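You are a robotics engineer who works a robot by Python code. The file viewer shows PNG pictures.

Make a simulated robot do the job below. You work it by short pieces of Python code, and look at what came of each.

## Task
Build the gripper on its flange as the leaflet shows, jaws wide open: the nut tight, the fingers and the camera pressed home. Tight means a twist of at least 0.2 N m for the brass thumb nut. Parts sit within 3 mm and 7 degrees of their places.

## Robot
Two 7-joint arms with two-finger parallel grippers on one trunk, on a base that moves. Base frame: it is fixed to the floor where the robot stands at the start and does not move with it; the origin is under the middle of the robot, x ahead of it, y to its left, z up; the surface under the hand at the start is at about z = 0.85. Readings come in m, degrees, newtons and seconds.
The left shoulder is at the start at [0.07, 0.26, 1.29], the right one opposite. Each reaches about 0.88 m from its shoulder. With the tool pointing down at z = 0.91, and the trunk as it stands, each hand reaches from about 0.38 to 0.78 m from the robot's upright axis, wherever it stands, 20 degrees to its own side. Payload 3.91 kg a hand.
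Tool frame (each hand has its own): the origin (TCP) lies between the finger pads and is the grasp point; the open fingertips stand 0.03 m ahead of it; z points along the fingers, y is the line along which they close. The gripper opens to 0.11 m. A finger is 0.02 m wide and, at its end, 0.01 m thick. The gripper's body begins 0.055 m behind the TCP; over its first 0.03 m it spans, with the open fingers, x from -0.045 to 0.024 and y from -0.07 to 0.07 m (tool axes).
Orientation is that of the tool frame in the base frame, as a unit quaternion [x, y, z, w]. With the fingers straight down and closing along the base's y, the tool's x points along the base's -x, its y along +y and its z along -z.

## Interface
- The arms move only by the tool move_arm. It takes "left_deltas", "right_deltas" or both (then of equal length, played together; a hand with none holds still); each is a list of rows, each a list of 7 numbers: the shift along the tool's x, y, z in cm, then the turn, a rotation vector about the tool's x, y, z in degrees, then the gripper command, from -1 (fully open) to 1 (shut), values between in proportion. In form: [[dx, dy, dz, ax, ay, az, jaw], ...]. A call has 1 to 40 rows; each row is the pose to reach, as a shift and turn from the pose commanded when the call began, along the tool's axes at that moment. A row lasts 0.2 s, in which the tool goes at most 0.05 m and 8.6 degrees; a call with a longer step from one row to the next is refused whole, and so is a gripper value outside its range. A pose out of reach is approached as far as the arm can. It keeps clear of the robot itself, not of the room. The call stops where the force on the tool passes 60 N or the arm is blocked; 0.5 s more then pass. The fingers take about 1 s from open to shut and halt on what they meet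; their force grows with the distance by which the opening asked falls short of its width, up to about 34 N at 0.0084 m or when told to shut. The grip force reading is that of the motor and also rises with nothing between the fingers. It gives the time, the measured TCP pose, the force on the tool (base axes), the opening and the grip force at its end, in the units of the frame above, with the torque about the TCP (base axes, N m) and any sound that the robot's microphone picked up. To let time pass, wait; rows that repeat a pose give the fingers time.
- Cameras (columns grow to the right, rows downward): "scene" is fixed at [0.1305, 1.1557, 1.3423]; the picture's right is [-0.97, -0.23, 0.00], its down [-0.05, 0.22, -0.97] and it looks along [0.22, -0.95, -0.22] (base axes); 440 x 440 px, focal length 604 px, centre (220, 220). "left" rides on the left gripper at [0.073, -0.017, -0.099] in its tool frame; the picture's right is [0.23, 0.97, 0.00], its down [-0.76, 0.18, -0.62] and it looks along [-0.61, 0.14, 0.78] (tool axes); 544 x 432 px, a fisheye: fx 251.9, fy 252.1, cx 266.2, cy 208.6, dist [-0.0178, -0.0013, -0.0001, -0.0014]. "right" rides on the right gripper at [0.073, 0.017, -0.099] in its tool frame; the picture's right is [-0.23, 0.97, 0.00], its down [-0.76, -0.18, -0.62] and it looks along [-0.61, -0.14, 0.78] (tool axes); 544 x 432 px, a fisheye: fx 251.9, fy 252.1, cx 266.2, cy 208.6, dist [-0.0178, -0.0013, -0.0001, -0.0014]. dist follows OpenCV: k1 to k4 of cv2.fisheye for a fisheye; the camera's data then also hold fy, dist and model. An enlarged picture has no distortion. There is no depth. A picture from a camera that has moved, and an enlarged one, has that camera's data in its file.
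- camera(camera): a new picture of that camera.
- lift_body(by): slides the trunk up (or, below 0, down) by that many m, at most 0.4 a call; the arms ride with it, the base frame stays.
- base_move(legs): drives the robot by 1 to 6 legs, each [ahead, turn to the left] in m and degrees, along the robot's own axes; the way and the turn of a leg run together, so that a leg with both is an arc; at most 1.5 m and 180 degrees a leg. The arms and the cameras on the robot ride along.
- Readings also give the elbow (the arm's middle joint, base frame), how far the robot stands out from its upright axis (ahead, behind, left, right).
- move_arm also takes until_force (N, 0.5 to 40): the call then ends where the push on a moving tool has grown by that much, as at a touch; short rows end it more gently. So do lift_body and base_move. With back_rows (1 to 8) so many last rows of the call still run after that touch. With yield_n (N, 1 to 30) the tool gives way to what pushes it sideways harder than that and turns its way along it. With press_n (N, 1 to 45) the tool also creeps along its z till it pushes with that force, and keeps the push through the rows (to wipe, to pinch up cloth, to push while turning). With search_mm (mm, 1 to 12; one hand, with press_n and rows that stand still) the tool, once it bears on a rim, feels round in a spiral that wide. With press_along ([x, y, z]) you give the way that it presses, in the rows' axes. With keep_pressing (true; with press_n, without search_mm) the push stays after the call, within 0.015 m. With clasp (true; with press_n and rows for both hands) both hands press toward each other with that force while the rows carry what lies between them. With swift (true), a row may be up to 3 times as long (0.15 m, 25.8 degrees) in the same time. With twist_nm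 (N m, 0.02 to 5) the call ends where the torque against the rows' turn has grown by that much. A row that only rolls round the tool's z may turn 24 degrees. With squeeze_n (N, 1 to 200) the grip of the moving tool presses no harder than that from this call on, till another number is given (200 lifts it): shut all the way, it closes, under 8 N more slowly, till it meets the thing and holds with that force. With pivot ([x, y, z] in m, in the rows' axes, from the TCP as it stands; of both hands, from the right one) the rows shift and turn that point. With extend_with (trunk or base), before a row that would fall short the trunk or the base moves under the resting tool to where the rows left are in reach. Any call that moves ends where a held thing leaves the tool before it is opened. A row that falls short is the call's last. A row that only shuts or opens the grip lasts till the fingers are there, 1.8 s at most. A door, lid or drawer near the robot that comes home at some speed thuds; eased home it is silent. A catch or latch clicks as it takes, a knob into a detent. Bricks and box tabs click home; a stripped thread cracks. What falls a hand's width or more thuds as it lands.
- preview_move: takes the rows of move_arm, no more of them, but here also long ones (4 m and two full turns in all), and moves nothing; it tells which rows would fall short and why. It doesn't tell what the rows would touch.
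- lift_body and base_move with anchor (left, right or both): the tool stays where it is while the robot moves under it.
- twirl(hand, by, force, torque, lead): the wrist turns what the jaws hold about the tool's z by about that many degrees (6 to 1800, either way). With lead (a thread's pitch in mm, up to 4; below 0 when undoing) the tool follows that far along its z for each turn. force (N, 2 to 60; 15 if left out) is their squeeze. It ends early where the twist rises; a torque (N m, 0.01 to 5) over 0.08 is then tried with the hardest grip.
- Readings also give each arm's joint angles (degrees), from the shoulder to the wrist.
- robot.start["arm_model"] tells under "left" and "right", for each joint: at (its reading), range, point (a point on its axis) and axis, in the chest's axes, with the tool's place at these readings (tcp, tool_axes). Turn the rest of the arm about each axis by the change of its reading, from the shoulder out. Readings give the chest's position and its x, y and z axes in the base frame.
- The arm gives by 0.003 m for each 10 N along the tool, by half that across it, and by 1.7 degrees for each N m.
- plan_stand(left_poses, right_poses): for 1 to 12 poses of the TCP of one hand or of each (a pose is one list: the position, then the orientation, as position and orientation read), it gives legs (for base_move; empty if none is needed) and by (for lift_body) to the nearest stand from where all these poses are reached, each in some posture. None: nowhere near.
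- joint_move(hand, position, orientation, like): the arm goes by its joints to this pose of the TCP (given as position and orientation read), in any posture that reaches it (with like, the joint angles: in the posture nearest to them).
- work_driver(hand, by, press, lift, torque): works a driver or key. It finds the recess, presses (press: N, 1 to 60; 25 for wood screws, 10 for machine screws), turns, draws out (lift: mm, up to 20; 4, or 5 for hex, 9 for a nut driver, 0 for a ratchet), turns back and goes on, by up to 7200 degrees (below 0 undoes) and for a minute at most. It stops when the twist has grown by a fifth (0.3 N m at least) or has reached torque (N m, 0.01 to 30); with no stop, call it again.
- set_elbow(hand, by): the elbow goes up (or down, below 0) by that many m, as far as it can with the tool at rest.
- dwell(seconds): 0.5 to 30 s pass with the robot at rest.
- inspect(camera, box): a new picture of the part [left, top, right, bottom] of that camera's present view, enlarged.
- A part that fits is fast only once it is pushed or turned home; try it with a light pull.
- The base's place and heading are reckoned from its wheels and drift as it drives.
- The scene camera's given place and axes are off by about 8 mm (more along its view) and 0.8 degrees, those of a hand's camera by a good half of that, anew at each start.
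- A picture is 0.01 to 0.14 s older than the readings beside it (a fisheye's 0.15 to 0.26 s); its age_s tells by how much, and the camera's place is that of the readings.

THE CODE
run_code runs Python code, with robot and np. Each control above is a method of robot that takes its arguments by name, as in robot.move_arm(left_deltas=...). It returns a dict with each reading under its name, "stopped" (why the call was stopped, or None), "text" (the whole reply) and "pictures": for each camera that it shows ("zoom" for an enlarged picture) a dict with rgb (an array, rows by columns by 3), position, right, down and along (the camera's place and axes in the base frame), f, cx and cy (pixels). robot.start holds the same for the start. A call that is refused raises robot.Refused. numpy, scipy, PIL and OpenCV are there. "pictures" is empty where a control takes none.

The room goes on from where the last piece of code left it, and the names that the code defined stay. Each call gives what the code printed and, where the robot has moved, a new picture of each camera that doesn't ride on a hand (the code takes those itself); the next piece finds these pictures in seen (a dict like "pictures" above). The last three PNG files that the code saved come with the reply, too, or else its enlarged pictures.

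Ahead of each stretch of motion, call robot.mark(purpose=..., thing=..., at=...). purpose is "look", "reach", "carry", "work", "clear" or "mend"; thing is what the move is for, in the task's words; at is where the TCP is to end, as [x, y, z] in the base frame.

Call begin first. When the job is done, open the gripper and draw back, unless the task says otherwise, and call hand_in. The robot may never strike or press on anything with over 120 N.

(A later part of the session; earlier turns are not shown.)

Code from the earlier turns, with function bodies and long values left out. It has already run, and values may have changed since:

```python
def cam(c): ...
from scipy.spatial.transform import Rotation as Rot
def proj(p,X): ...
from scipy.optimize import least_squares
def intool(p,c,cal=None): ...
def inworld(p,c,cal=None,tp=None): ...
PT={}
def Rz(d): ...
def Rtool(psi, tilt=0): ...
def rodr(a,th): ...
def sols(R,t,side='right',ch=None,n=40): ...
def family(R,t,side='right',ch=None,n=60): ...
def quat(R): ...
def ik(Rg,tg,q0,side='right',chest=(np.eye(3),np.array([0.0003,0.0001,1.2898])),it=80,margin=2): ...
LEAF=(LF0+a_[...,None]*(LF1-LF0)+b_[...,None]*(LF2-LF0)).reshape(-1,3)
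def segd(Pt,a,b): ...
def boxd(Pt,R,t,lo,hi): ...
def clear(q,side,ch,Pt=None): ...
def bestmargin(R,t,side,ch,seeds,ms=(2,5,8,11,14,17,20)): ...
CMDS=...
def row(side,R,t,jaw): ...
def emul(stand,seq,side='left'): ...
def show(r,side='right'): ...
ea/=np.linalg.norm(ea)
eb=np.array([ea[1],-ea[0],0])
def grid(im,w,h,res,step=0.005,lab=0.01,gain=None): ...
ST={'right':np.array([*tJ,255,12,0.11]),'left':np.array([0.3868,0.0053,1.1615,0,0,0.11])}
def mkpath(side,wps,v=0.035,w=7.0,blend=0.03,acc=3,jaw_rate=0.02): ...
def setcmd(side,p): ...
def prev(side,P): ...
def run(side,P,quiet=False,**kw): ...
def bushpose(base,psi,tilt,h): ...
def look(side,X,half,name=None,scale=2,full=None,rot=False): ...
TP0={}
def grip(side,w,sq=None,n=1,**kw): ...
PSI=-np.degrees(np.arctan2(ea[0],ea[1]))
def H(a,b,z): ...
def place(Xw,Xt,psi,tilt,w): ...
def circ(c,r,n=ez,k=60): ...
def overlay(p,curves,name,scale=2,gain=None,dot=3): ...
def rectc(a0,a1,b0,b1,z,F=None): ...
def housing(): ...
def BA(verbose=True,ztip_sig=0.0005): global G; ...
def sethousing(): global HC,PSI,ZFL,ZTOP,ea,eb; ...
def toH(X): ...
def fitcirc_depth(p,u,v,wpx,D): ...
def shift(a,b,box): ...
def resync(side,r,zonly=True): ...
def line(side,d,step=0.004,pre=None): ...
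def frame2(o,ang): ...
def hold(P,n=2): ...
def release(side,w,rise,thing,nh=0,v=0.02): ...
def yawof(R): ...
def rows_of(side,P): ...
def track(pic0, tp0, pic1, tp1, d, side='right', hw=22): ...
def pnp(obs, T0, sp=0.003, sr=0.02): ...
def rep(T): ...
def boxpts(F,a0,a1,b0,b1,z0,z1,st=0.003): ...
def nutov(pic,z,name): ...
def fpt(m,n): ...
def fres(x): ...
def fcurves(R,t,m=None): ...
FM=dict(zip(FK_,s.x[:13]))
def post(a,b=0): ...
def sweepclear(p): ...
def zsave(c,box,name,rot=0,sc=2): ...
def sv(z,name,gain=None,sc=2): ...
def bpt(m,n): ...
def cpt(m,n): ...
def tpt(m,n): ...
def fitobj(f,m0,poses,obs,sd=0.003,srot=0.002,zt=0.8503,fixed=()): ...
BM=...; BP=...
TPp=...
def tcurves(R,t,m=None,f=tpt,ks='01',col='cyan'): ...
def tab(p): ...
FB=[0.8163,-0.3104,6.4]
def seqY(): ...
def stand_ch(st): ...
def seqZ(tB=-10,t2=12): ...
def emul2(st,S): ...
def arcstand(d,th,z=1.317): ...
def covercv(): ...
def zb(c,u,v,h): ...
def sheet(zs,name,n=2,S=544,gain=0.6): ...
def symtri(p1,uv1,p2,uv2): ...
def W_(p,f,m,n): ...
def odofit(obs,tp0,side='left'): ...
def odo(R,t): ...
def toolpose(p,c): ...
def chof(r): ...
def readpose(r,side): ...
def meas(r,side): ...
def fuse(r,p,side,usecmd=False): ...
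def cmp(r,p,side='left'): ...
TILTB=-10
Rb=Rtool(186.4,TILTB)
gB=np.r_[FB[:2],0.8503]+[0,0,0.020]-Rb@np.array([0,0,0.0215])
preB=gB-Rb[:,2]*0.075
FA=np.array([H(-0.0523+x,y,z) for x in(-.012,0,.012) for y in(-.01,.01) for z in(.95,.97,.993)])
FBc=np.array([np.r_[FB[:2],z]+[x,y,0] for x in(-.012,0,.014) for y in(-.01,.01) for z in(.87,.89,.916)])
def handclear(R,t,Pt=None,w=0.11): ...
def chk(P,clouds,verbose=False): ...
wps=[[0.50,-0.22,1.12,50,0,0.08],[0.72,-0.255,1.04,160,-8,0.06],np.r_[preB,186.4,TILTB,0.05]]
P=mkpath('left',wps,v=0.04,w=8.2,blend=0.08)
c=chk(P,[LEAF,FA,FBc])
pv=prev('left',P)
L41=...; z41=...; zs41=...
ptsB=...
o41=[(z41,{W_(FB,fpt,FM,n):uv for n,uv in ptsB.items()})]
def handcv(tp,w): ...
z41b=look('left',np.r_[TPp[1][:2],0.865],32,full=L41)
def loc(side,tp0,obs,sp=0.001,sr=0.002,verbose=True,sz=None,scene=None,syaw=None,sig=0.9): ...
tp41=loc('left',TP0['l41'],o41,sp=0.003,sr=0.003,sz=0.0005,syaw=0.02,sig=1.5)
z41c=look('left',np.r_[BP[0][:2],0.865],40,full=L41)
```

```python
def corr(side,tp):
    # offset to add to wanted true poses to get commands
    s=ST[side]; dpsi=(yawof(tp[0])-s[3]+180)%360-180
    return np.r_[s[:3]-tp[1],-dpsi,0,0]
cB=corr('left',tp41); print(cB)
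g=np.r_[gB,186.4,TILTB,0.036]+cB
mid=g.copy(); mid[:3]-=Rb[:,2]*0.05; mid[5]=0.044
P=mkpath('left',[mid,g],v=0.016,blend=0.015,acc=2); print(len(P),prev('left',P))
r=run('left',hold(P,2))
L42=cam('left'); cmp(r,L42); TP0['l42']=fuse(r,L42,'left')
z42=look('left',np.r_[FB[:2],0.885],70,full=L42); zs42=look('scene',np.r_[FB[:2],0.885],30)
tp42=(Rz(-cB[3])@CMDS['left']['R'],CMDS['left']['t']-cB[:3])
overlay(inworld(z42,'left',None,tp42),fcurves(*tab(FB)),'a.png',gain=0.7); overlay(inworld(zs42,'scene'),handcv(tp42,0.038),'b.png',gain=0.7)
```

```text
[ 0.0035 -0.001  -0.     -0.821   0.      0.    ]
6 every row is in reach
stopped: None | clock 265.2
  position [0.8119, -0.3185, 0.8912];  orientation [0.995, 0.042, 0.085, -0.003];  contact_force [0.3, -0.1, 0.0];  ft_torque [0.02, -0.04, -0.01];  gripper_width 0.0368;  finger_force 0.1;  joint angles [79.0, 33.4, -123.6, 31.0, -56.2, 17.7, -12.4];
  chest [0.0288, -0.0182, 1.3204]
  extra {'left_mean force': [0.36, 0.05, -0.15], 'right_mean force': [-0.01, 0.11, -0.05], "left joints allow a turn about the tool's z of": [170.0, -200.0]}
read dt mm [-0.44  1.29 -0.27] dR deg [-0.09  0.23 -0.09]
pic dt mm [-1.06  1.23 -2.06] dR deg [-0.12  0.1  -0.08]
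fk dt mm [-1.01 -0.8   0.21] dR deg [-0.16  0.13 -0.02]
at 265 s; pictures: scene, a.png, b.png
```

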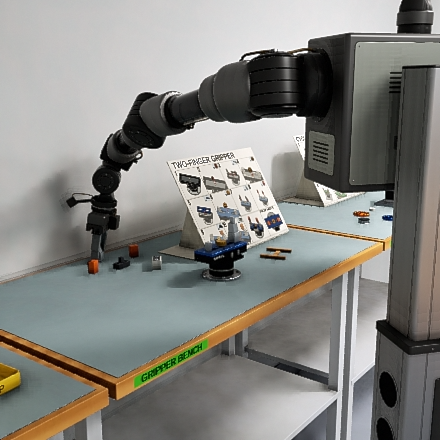

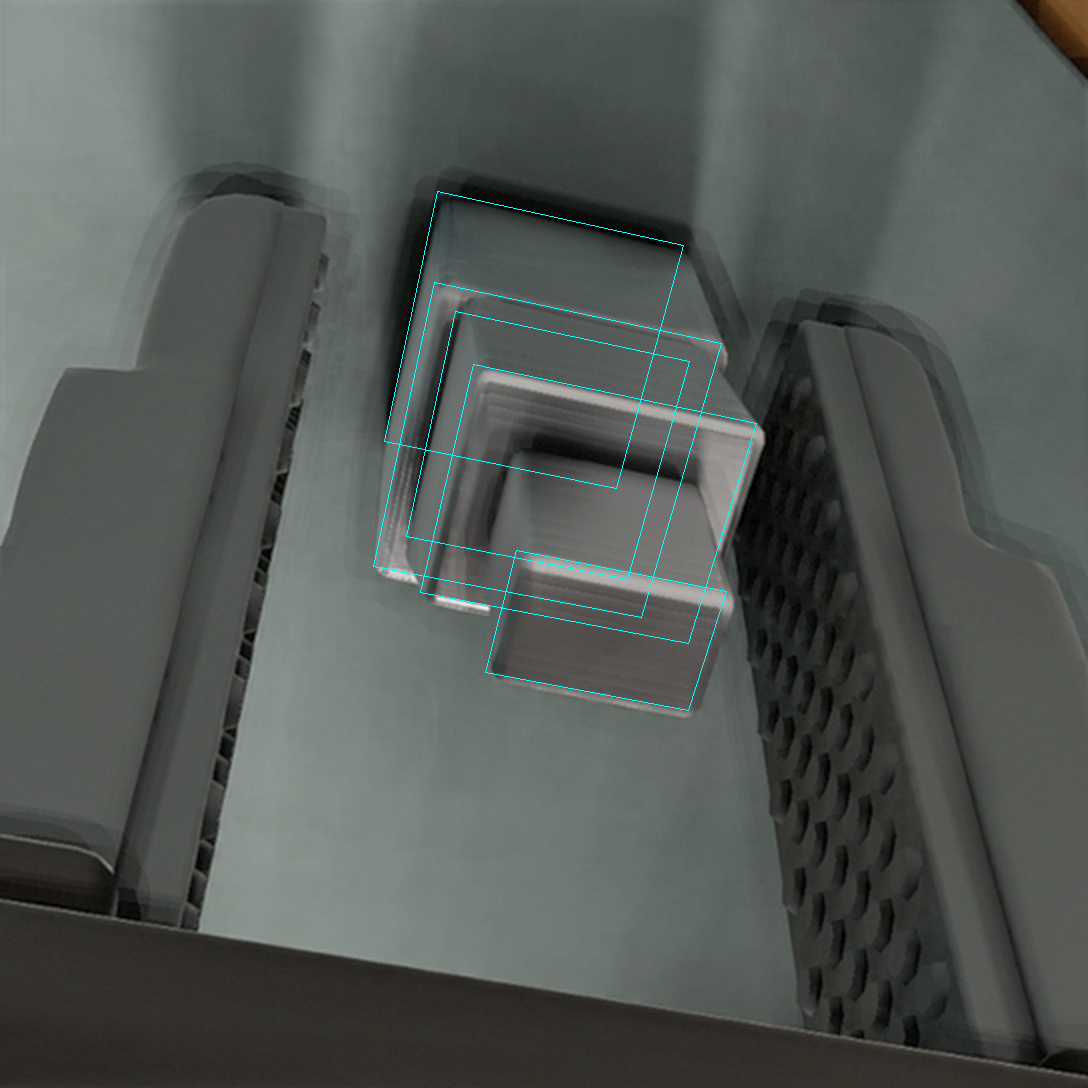

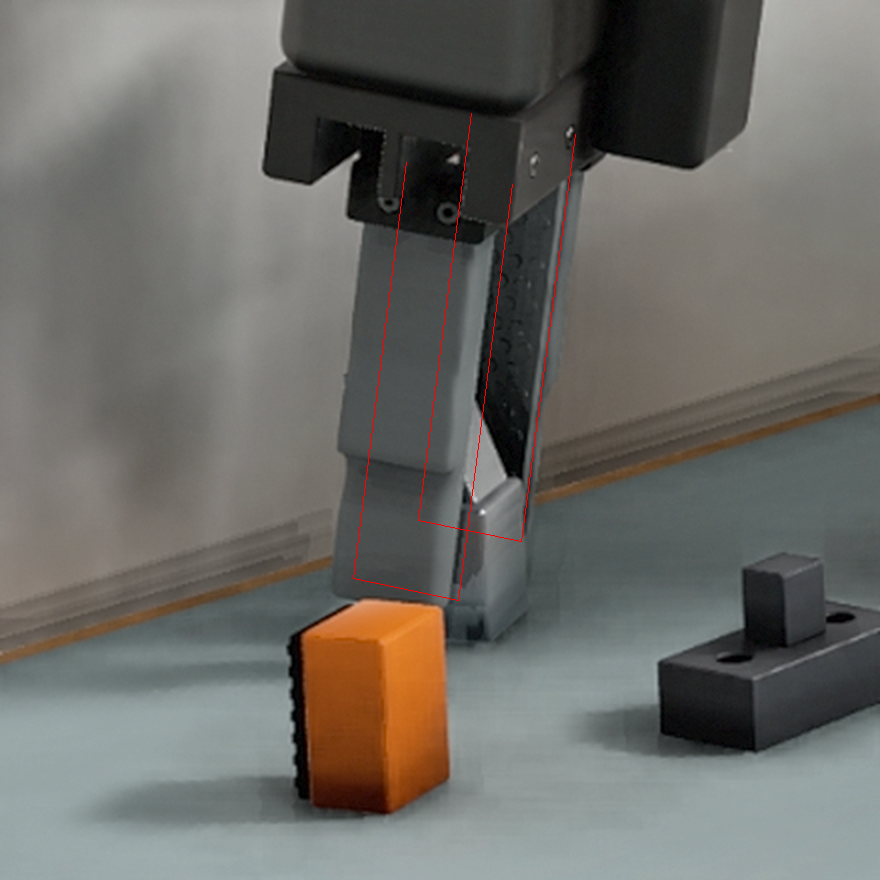

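```python
r=grip('left',0.0,sq=200)
L43=cam('left'); TP0['l43']=fuse(r,L43,'left'); cmp(r,L43)
z43=look('left',np.r_[FB[:2],0.885],60,full=L43); sv(z43,'a.png',0.7)
overlay(inworld(z43,'left',None,tp42),fcurves(*tab(FB)),'b.png',gain=0.7)
```

```text
stopped: None | clock 266.0
  position [0.8119, -0.3186, 0.8909];  orientation [0.995, 0.042, 0.085, -0.003];  contact_force [-0.5, -0.3, 0.0];  ft_torque [0.02, 0.0, -0.03];  gripper_width 0.0212;  finger_force 34.1;  joint angles [79.0, 33.4, -123.7, 30.9, -56.2, 17.8, -12.4];
  chest [0.0289, -0.0182, 1.3205]
  extra {'left_mean force': [0.05, 0.24, 0.14], 'right_mean force': [0.04, -0.01, 0.22], "left joints allow a turn about the tool's z of": [170.0, -200.0]}
read dt mm [-0.44  1.19 -0.57] dR deg [-0.09  0.23 -0.09]
pic dt mm [-1.07  1.12 -2.25] dR deg [-0.13  0.1  -0.09]
fk dt mm [-0.37 -0.29  0.49] dR deg [-0.13  0.12  0.04]
at 266 s; pictures: scene, a.png, b.png
```

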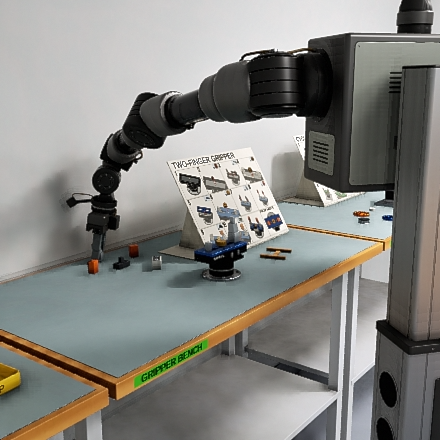

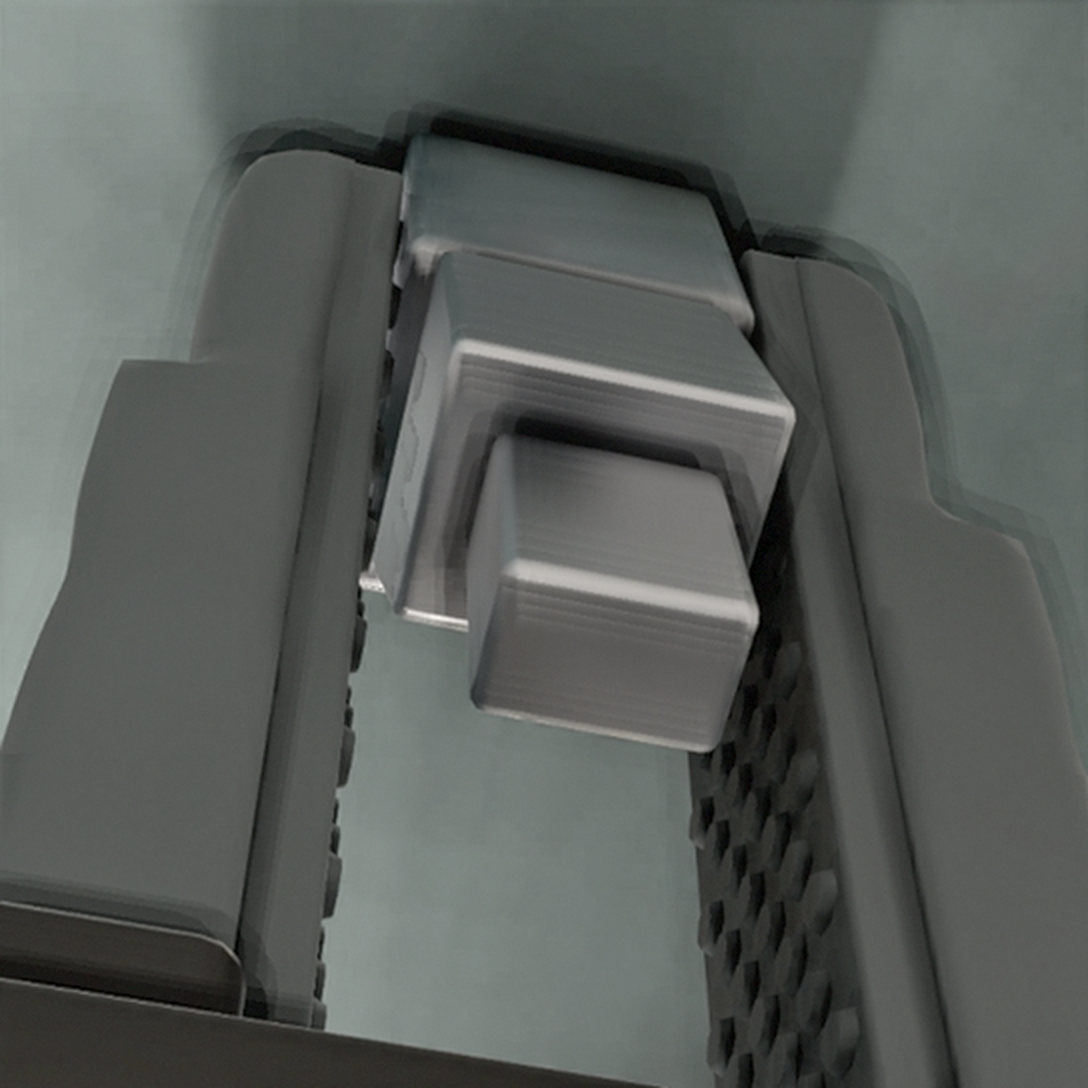

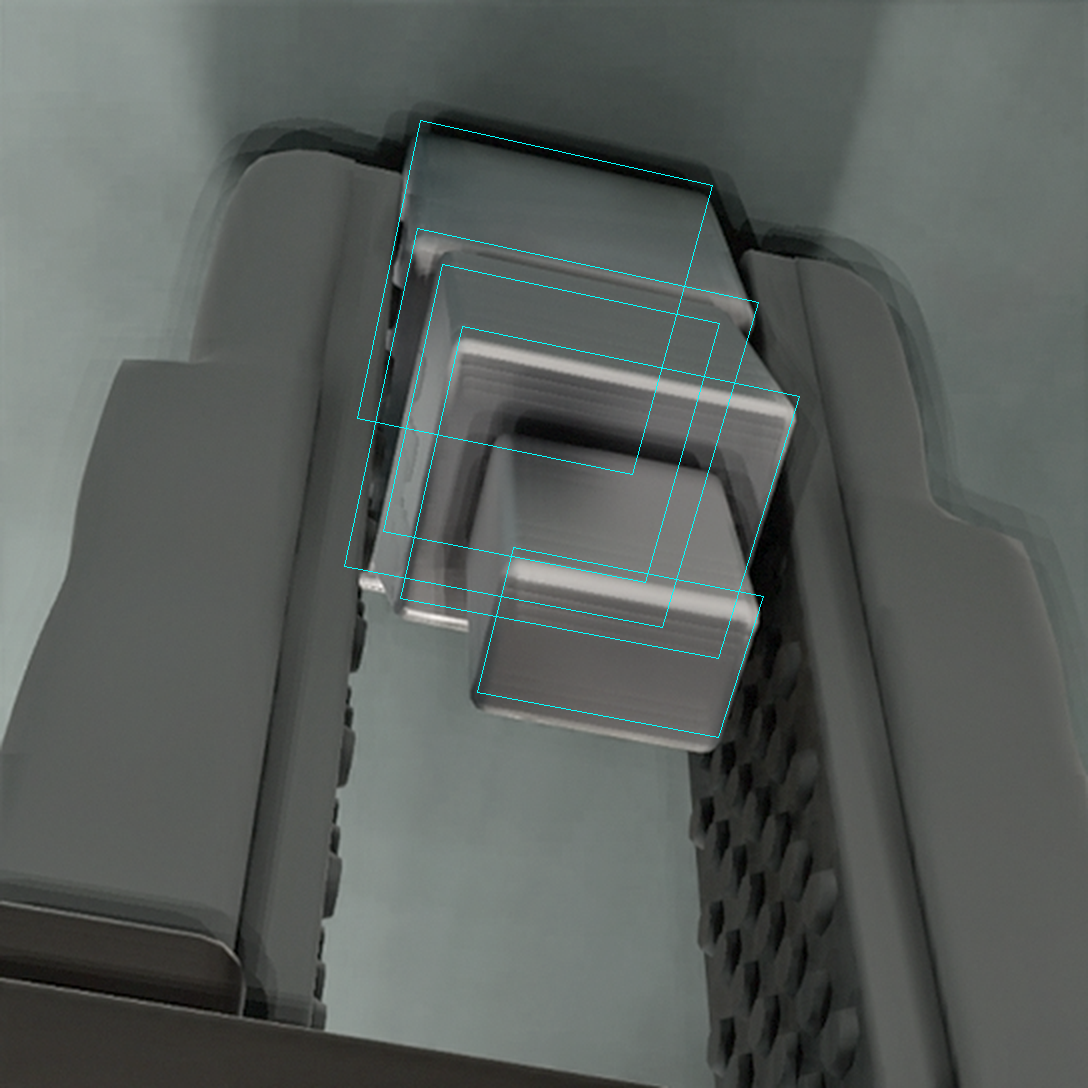

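```python
ptsB2={'0++':(416,131),'0+-':(709,193),'1++':(413,237),'1+-':(756,311),'3++':(457,337),'3+-':(798,406),'3-+':(395,618),'4++':(508,558),'4+-':(762,606),'4-+':(471,708),'4--':(715,754)}
Rw,tw=tab(FB); T0B=(tp42[0].T@Rw,tp42[0].T@(tw-tp42[1])); print(T0B[1])
TB=pnp([(intool(z43,'left'),[(fpt(FM,n),uv) for n,uv in ptsB2.items()])],T0B,sp=0.0012,sr=0.008)
print(np.round(TB[1]*1000,2), np.round(np.degrees(Rot.from_matrix(TB[0]@T0B[0].T).as_rotvec()),2))
overlay(intool(z43,'left'),fcurves(*TB),'a.png',gain=0.7)
tgt=place(H(0.0523,0,0.9545),TB[1],PSI+90,TILTB,0.0); print(tgt)
s0=ST['left'].copy()
wps=[np.r_[s0[:3]+[-0.012,0.004,0.075],180,TILTB,0],np.r_[0.64,-0.225,1.02,120,TILTB,0],np.r_[tgt[:2],1.016,tgt[3:]],tgt]
P=mkpath('left',wps,v=0.035,w=8,blend=[0.04,0.06,0.012]); print(len(P),prev('left',P),chk(P,[LEAF,FA]))
for p_ in P:
    ft=p_[:3]+Rtool(p_[3],p_[4])@TB[1]; print(np.round(ft,3),np.round(toH(ft)[:2]*1000),round(p_[3]))
```

```text
[-0.0035  0.      0.0412]
pnp res [-0.3 -0.2  0.8  0.7 -1.   1.1  0.3  0.1 -0.4 -0.3 -0.2 -0.   0.  -3.3 -0.2  1.3 -0.3  1.4  0.2  0.   1.2 -0.9] sd [0.13 0.09 0.28 1.33 1.75 3.04]
[-3.47 -0.21 39.51] [-0.02 -0.35 -0.31]
[  0.4863  -0.2169   0.994   65.673  -10.       0.    ]
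19 every row is in reach [0.082 0.079]
[ 0.818 -0.311  0.863] [107. 340.] 185
[ 0.814 -0.31   0.886] [106. 337.] 183
[ 0.803 -0.305  0.918] [106. 324.] 178
[ 0.781 -0.295  0.935] [106. 301.] 170
[ 0.76  -0.285  0.943] [107. 277.] 163
[ 0.738 -0.274  0.95 ] [107. 253.] 155
[ 0.716 -0.264  0.957] [108. 228.] 147
[ 0.694 -0.253  0.964] [108. 204.] 139
[ 0.672 -0.244  0.97 ] [108. 180.] 131
[ 0.65  -0.236  0.974] [106. 157.] 123
[ 0.628 -0.231  0.977] [101. 134.] 115
[ 0.605 -0.227  0.979] [ 95. 112.] 107
[ 0.582 -0.225  0.979] [88. 91.] 99
[ 0.56  -0.224  0.978] [79. 70.] 91
[ 0.537 -0.223  0.978] [71. 48.] 84
[ 0.514 -0.222  0.977] [63. 27.] 76
[ 0.494 -0.221  0.977] [56.  9.] 69
[ 0.485 -0.22   0.964] [52. -0.] 66
[ 0.485 -0.22   0.954] [52. -0.] 66
at 266 s; pictures: scene, a.png
```

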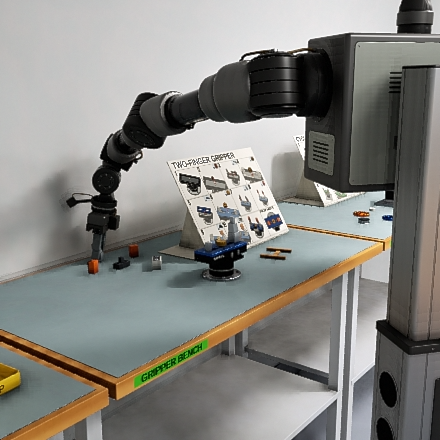

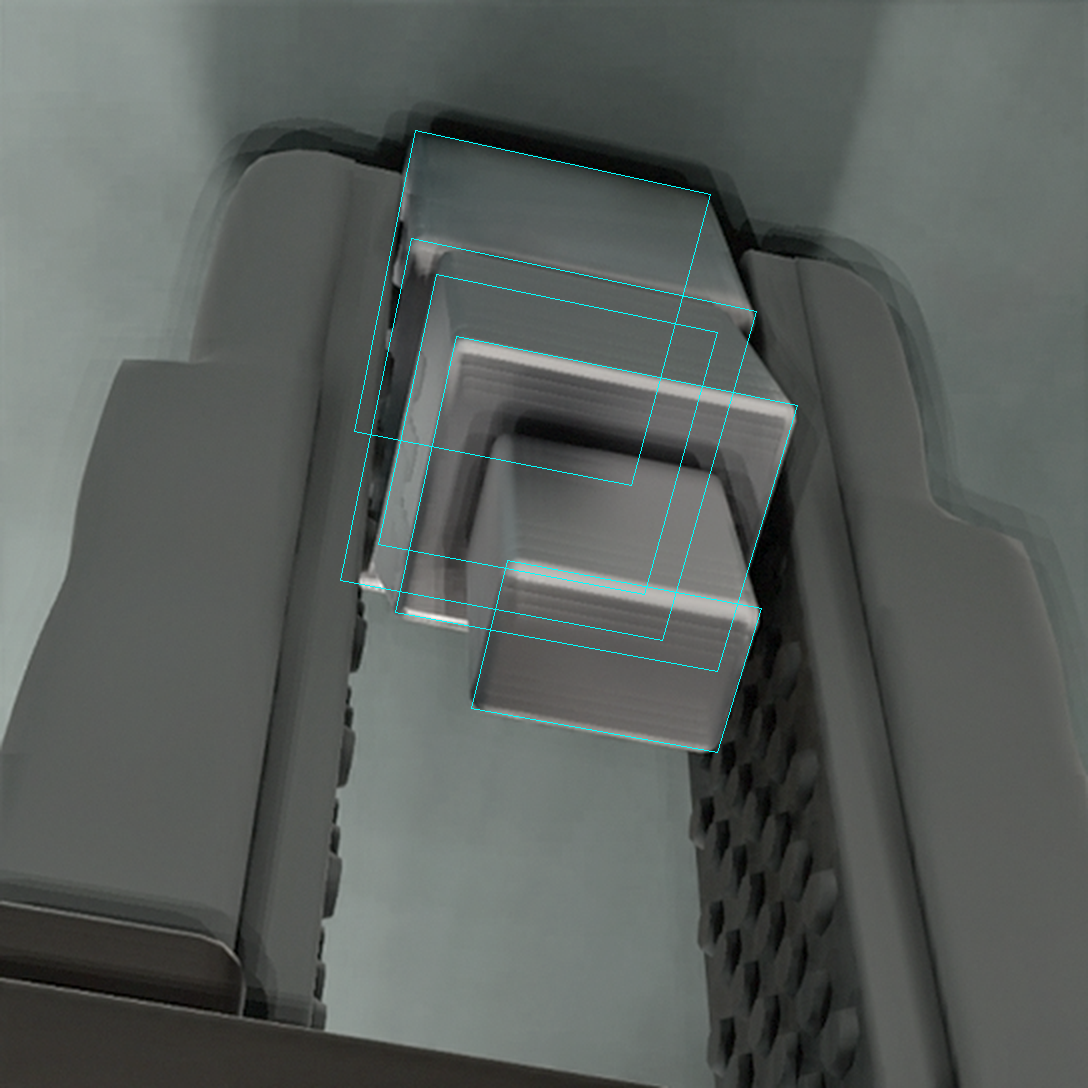

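```python
tgt=place(H(0.0523,0,0.956),TB[1],PSI+90,TILTB,0.0)
wps=[np.r_[s0[:3]+[-0.012,0.004,0.075],180,TILTB,0],np.r_[0.64,-0.225,1.02,120,TILTB,0],np.r_[tgt[:2],1.016,tgt[3:]],tgt]
P=mkpath('left',wps,v=0.035,w=8,blend=[0.04,0.06,0.012])
robot.mark(purpose='carry',thing='finger',at=[float(x) for x in tgt[:3]-[0,0,0.029]])
r=run('left',hold(P,3))
L44=cam('left'); cmp(r,L44); TP0['l44']=fuse(r,L44,'left')
z44=look('left',H(0.04,-0.008,0.945),85,full=L44); zs44=look('scene',H(0.045,0,0.955),28)
tp=TP0['l44']; Tf=(tp[0]@TB[0],tp[1]+tp[0]@TB[1])
overlay(inworld(z44,'left',None,tp),fcurves(*Tf)+covercv()+post(0.0523)+[(PT[n][None],'yellow') for n in ['pinL','cpR','cpL']]+[(H(0,0,0.9394)[None],'red')],'a.png',gain=0.7)
overlay(inworld(zs44,'scene'),fcurves(*Tf)+post(0.0523)+handcv(tp,0.023),'b.png',gain=0.8); sv(zs44,'c.png',0.8)
```

```text
stopped: None | clock 270.8
  position [0.4836, -0.2225, 0.9958];  orientation [-0.537, 0.84, -0.047, -0.071];  contact_force [0.0, -0.5, -0.3];  ft_torque [0.0, 0.0, 0.01];  gripper_width 0.0212;  finger_force 34.1;  joint angles [100.0, 56.6, -121.5, 133.7, -59.8, -15.1, -70.2];
  chest [0.0289, -0.0181, 1.3214]
  extra {'left_mean force': [0.25, -0.31, -0.36], 'right_mean force': [-0.06, -0.15, -0.1], "left joints allow a turn about the tool's z of": [100.0, -240.0]}
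read dt mm [-0.04 -1.35  0.29] dR deg [ 0.15 -0.24  0.18]
pic dt mm [-0.14 -1.46 -0.29] dR deg [ 0.13 -0.18  0.07]
fk dt mm [-0.79  0.76  0.51] dR deg [ 0.21 -0.1   0.  ]
at 271 s; pictures: scene, a.png, b.png, c.png
```

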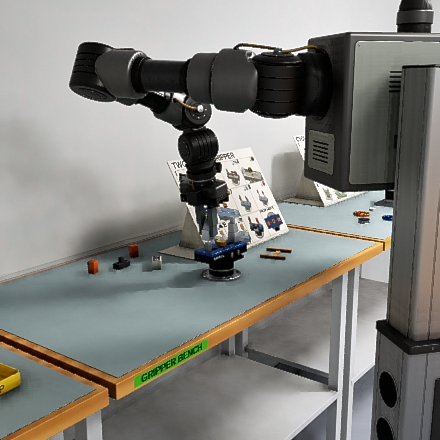

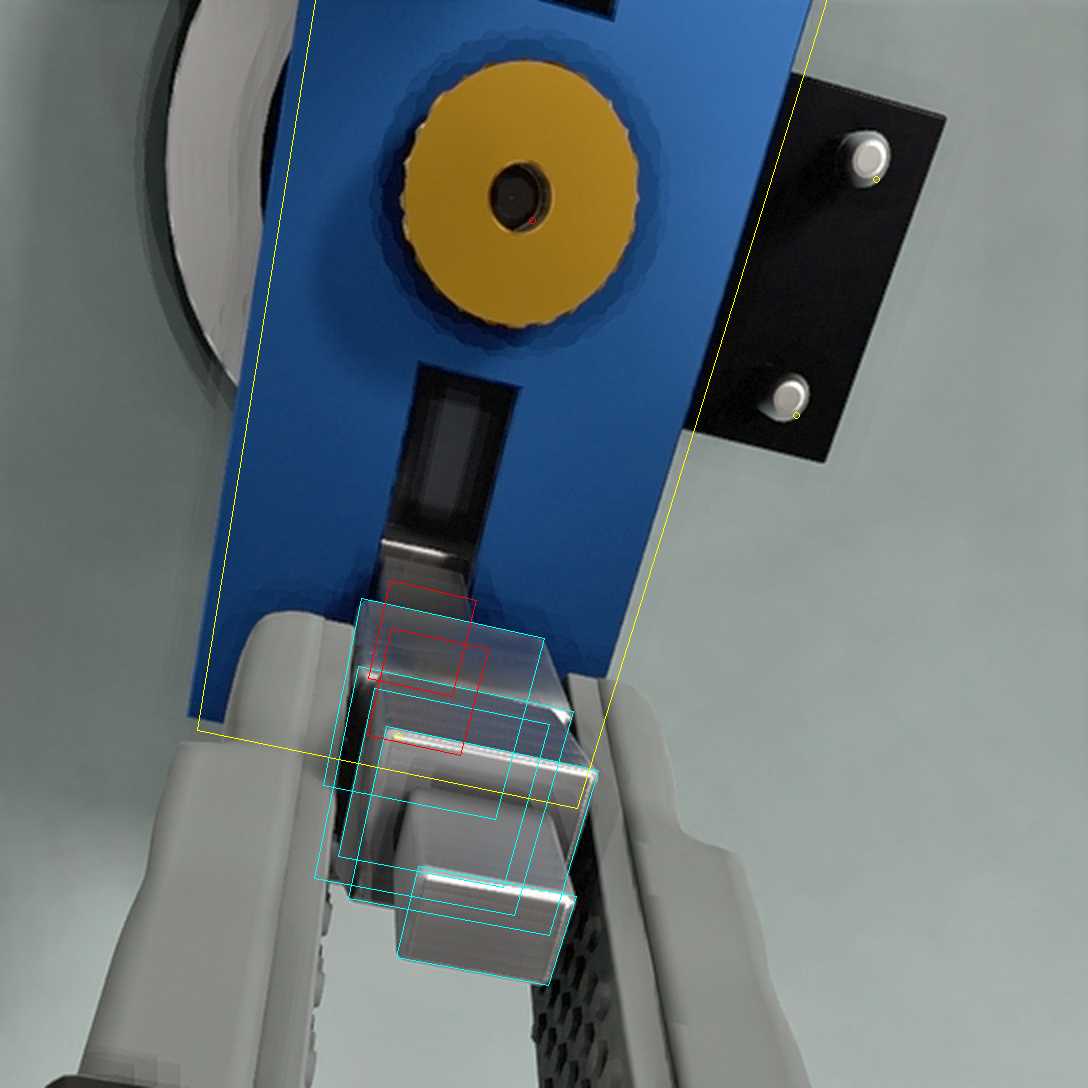

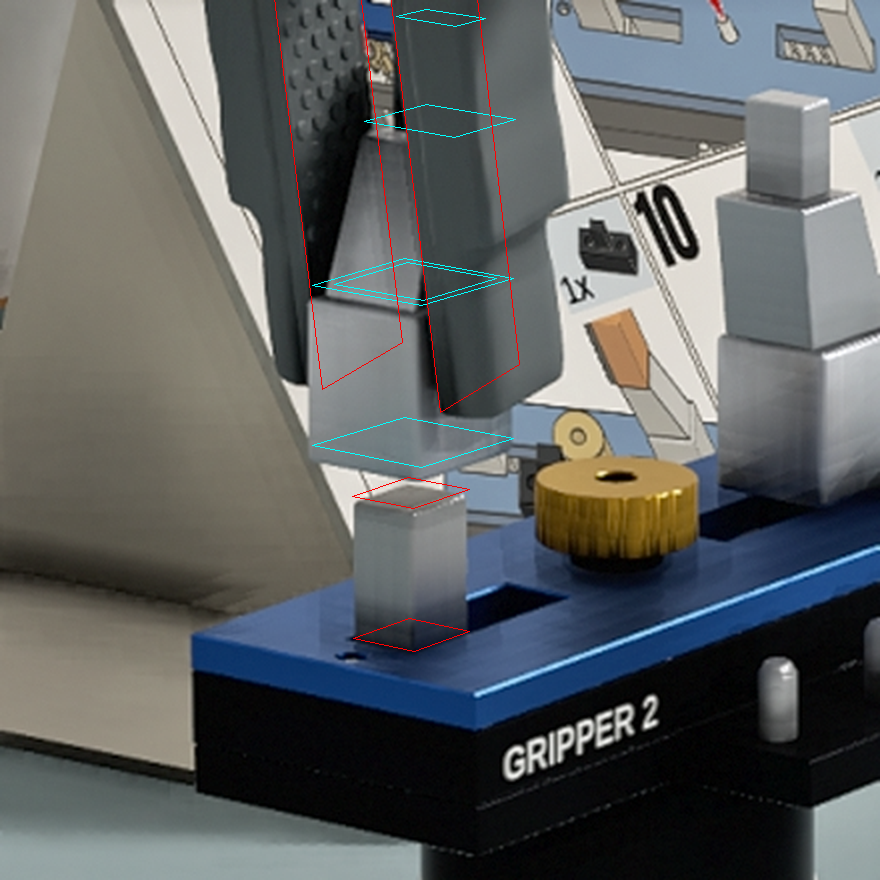

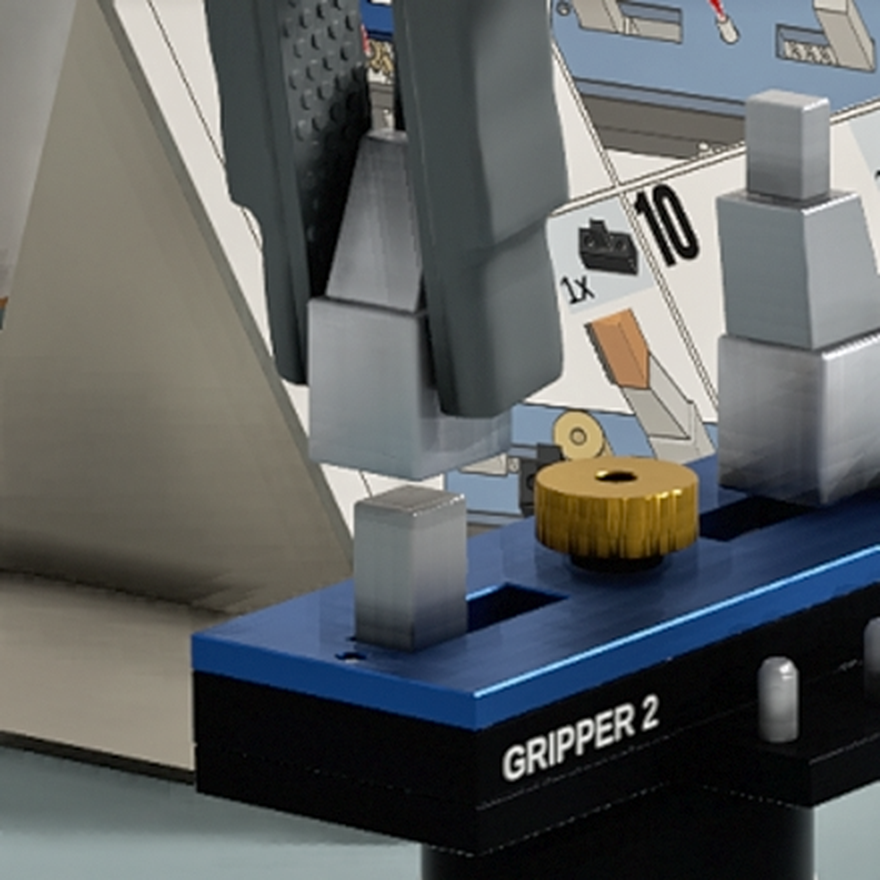

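```python
def joint(tp0,fixobs,Tin0,handobs,sceneobs,side='left',sp=0.002,sr=0.003,ip=0.0015,ir=0.006,scfix=None):
    def un(x):
        tp=(Rot.from_rotvec(x[3:6]).as_matrix()@tp0[0],tp0[1]+x[:3]); Ti=(Rot.from_rotvec(x[9:12]).as_matrix()@Tin0[0],Tin0[1]+x[6:9])
        return tp,Ti,(tp[0]@Ti[0],tp[1]+tp[0]@Ti[1])
    def res(x):
        tp,Ti,Tw=un(x); r=[]
        for pic,d in fixobs:
            p=inworld(pic,side,None,tp)
            for n,uv in d.items(): r.append((proj(p,PT[n] if isinstance(n,str) else np.array(n))[0]-np.array(uv)/2)/0.9)
        for pic,L in handobs:
            p=intool(pic,side)
            for m,uv in L: r.append((proj(p,Ti[1]+Ti[0]@np.array(m))[0]-np.array(uv)/2)/1.5)
        for pic,L in sceneobs:
            p=inworld(pic,'scene')
            for m,uv in L: r.append((proj(p,Tw[1]+Tw[0]@np.array(m))[0]+x[12:14]*1000-np.array(uv)/2)/0.9)
            for n,uv in (scfix or {}).items(): r.append((proj(p,PT[n] if isinstance(n,str) else np.array(n))[0]+x[12:14]*1000-np.array(uv)/2)/0.9)
        return np.r_[np.concatenate(r),x[:3]/sp,x[3:6]/sr,x[6:9]/ip,x[9:12]/ir,x[12:14]/0.0006]
    s=least_squares(res,np.zeros(14),x_scale=0.001); print('corr',np.round(s.x*1000,2)); print('res',np.round(s.fun[:-14],1))
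    tp,Ti,Tw=un(s.x); print('part at',np.round(toH(Tw[1])*1000,2),'yaw-PSI',round((np.degrees(np.arctan2(Tw[0][1,0],Tw[0][0,0]))-PSI)%360,2),'lean a,b deg',np.round(np.degrees(Tw[0][:,2]@np.array([ea,eb]).T),2))
    return tp,Ti,Tw
NUT=tuple(H(0,0,0.9394))
tp44,TB2,TwB=joint(TP0['l44'],[(z44,{'cpR':(869,159),'cpL':(789,398),NUT:(520.5,195),tuple(H(.0718,.0278,.9255)):(188,716)})],TB,
  [(z43,[(fpt(FM,n),uv) for n,uv in ptsB2.items() if n!='3-+'])],[(zs44,[(fpt(FM,n),uv) for n,uv in {'0-+':(310,459),'0--':(418,479),'0+-':(511,451),'1-+':(308,298),'1--':(418,315)}.items()])],scfix={'cpL':(778,659),NUT:(616,475)})
print(TB2[1])
pw=inworld(z44,'left',None,tp44)
overlay(pw,fcurves(*TwB)+covercv()+post(0.0523)+[(PT[n][None],'yellow') for n in ['pinL','cpR','cpL']]+[(H(0,0,0.9394)[None],'red')],'a.png',gain=0.7)
zz=look('left',H(0.044,0,0.93),25,full=L44); overlay(inworld(zz,'left',None,tp44),post(0.0523)+fcurves(*TwB)[:1],'c.png',gain=0.6)
zq=look('scene',H(0.052,0,0.945),12); overlay(inworld(zq,'scene'),fcurves(*TwB)+post(0.0523),'b.png',gain=0.8)
```

```text
corr [-0.5   2.59 -0.52 -1.16  3.6  -1.35 -0.33  0.    0.65  0.62  1.1   3.65 -0.61 -0.43]
res [ 0.4 -0.9  0.6 -0.6  1.   0.8 -0.6  0.1 -0.1 -0.1  0.   0.6 -0.4  0.7 -0.3  0.3  0.1 -0.1 -0.6  0.2  0.2  0.5 -0.6  0.6  0.3 -0.7  0.3 -1.2  0.2 -0.8  0.6  0.1  0.2
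 -1.   0.8 -0.4  0.3  1.4 -0.7  0.7  0.1  1. ]
part at [ 54.25  -1.84 955.05] yaw-PSI 270.11 lean a,b deg [-0.36  0.07]
[-0.0038 -0.0002  0.0402]
at 271 s; pictures: a.png, c.png, b.png
```

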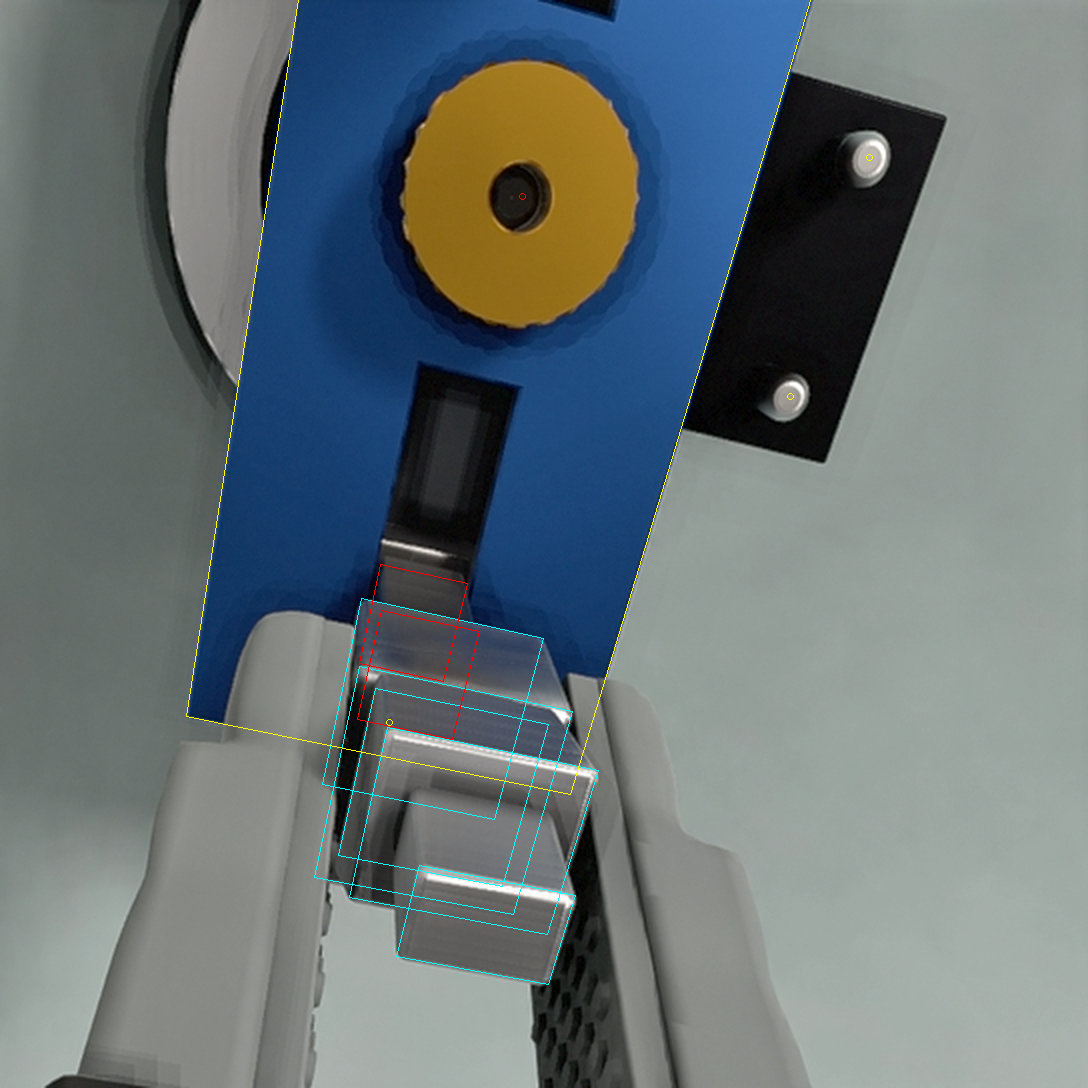

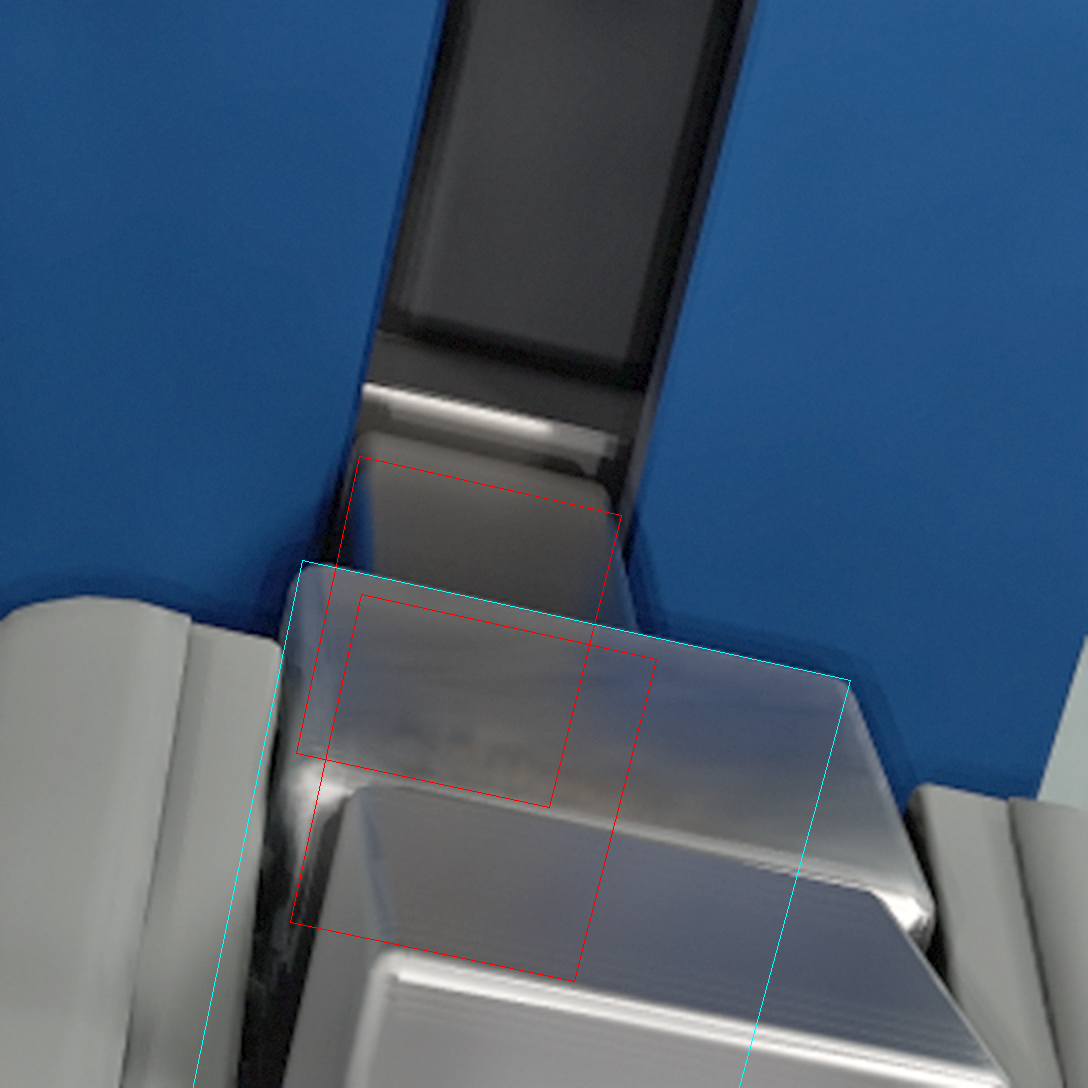

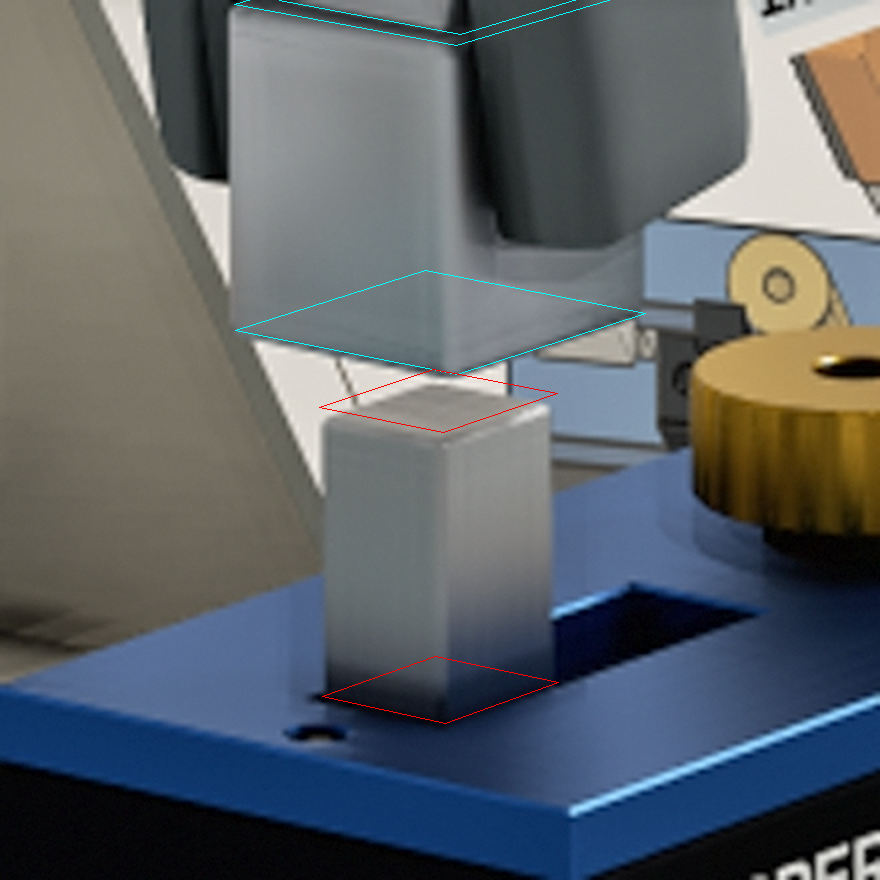

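```python
d=-0.0019*ea+0.0018*eb
zcmd0=ST['left'][2]; zm0=meas(r,'left')[2]; zf0=TwB[1][2]
P=line('left',[0,0,-0.032],0.003,pre=[d[0],d[1],-0.001,-0.1])
r=run('left',P,until_force=10)
t=resync('left',r) if r['stopped'] else meas(r,'left')
print('foot z',zf0+t[2]-zm0, r.get('heard'))
L45=cam('left'); z45=look('left',H(0.04,-0.008,0.93),85,'a.png',full=L45)
zs45=look('scene',H(0.0,0,0.955),33,'b.png')
```

```text
STOPPED stopped in row 12 (left hand): the force on the tool changed by as much as was asked; the commanded pose now lies on the row's line, as far along as the tool got
stopped: stopped in row 12 (left hand): the force on the tool changed by as much as was asked; the commanded pose now lies on the row's line, as far along as the tool got | clock 273.9
  position [0.4845, -0.2236, 0.9687];  orientation [-0.536, 0.84, -0.046, -0.073];  contact_force [0.0, 0.0, 0.9];  ft_torque [0.0, 0.02, -0.02];  gripper_width 0.0212;  finger_force 33.6;  joint angles [95.0, 55.9, -121.5, 130.3, -57.0, -18.0, -73.8];
  chest [0.029, -0.0176, 1.3215]
  extra {"left joints allow a turn about the tool's z of": [90.0, -240.0], 'heard': 'snap', 'stopped in row 12 (left hand)': "the force on the tool changed by as much as was asked; the commanded pose now lies on the row's line, as far along as the tool got"}
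foot z 0.927537235576993 snap
at 274 s; pictures: scene, a.png, b.png
```

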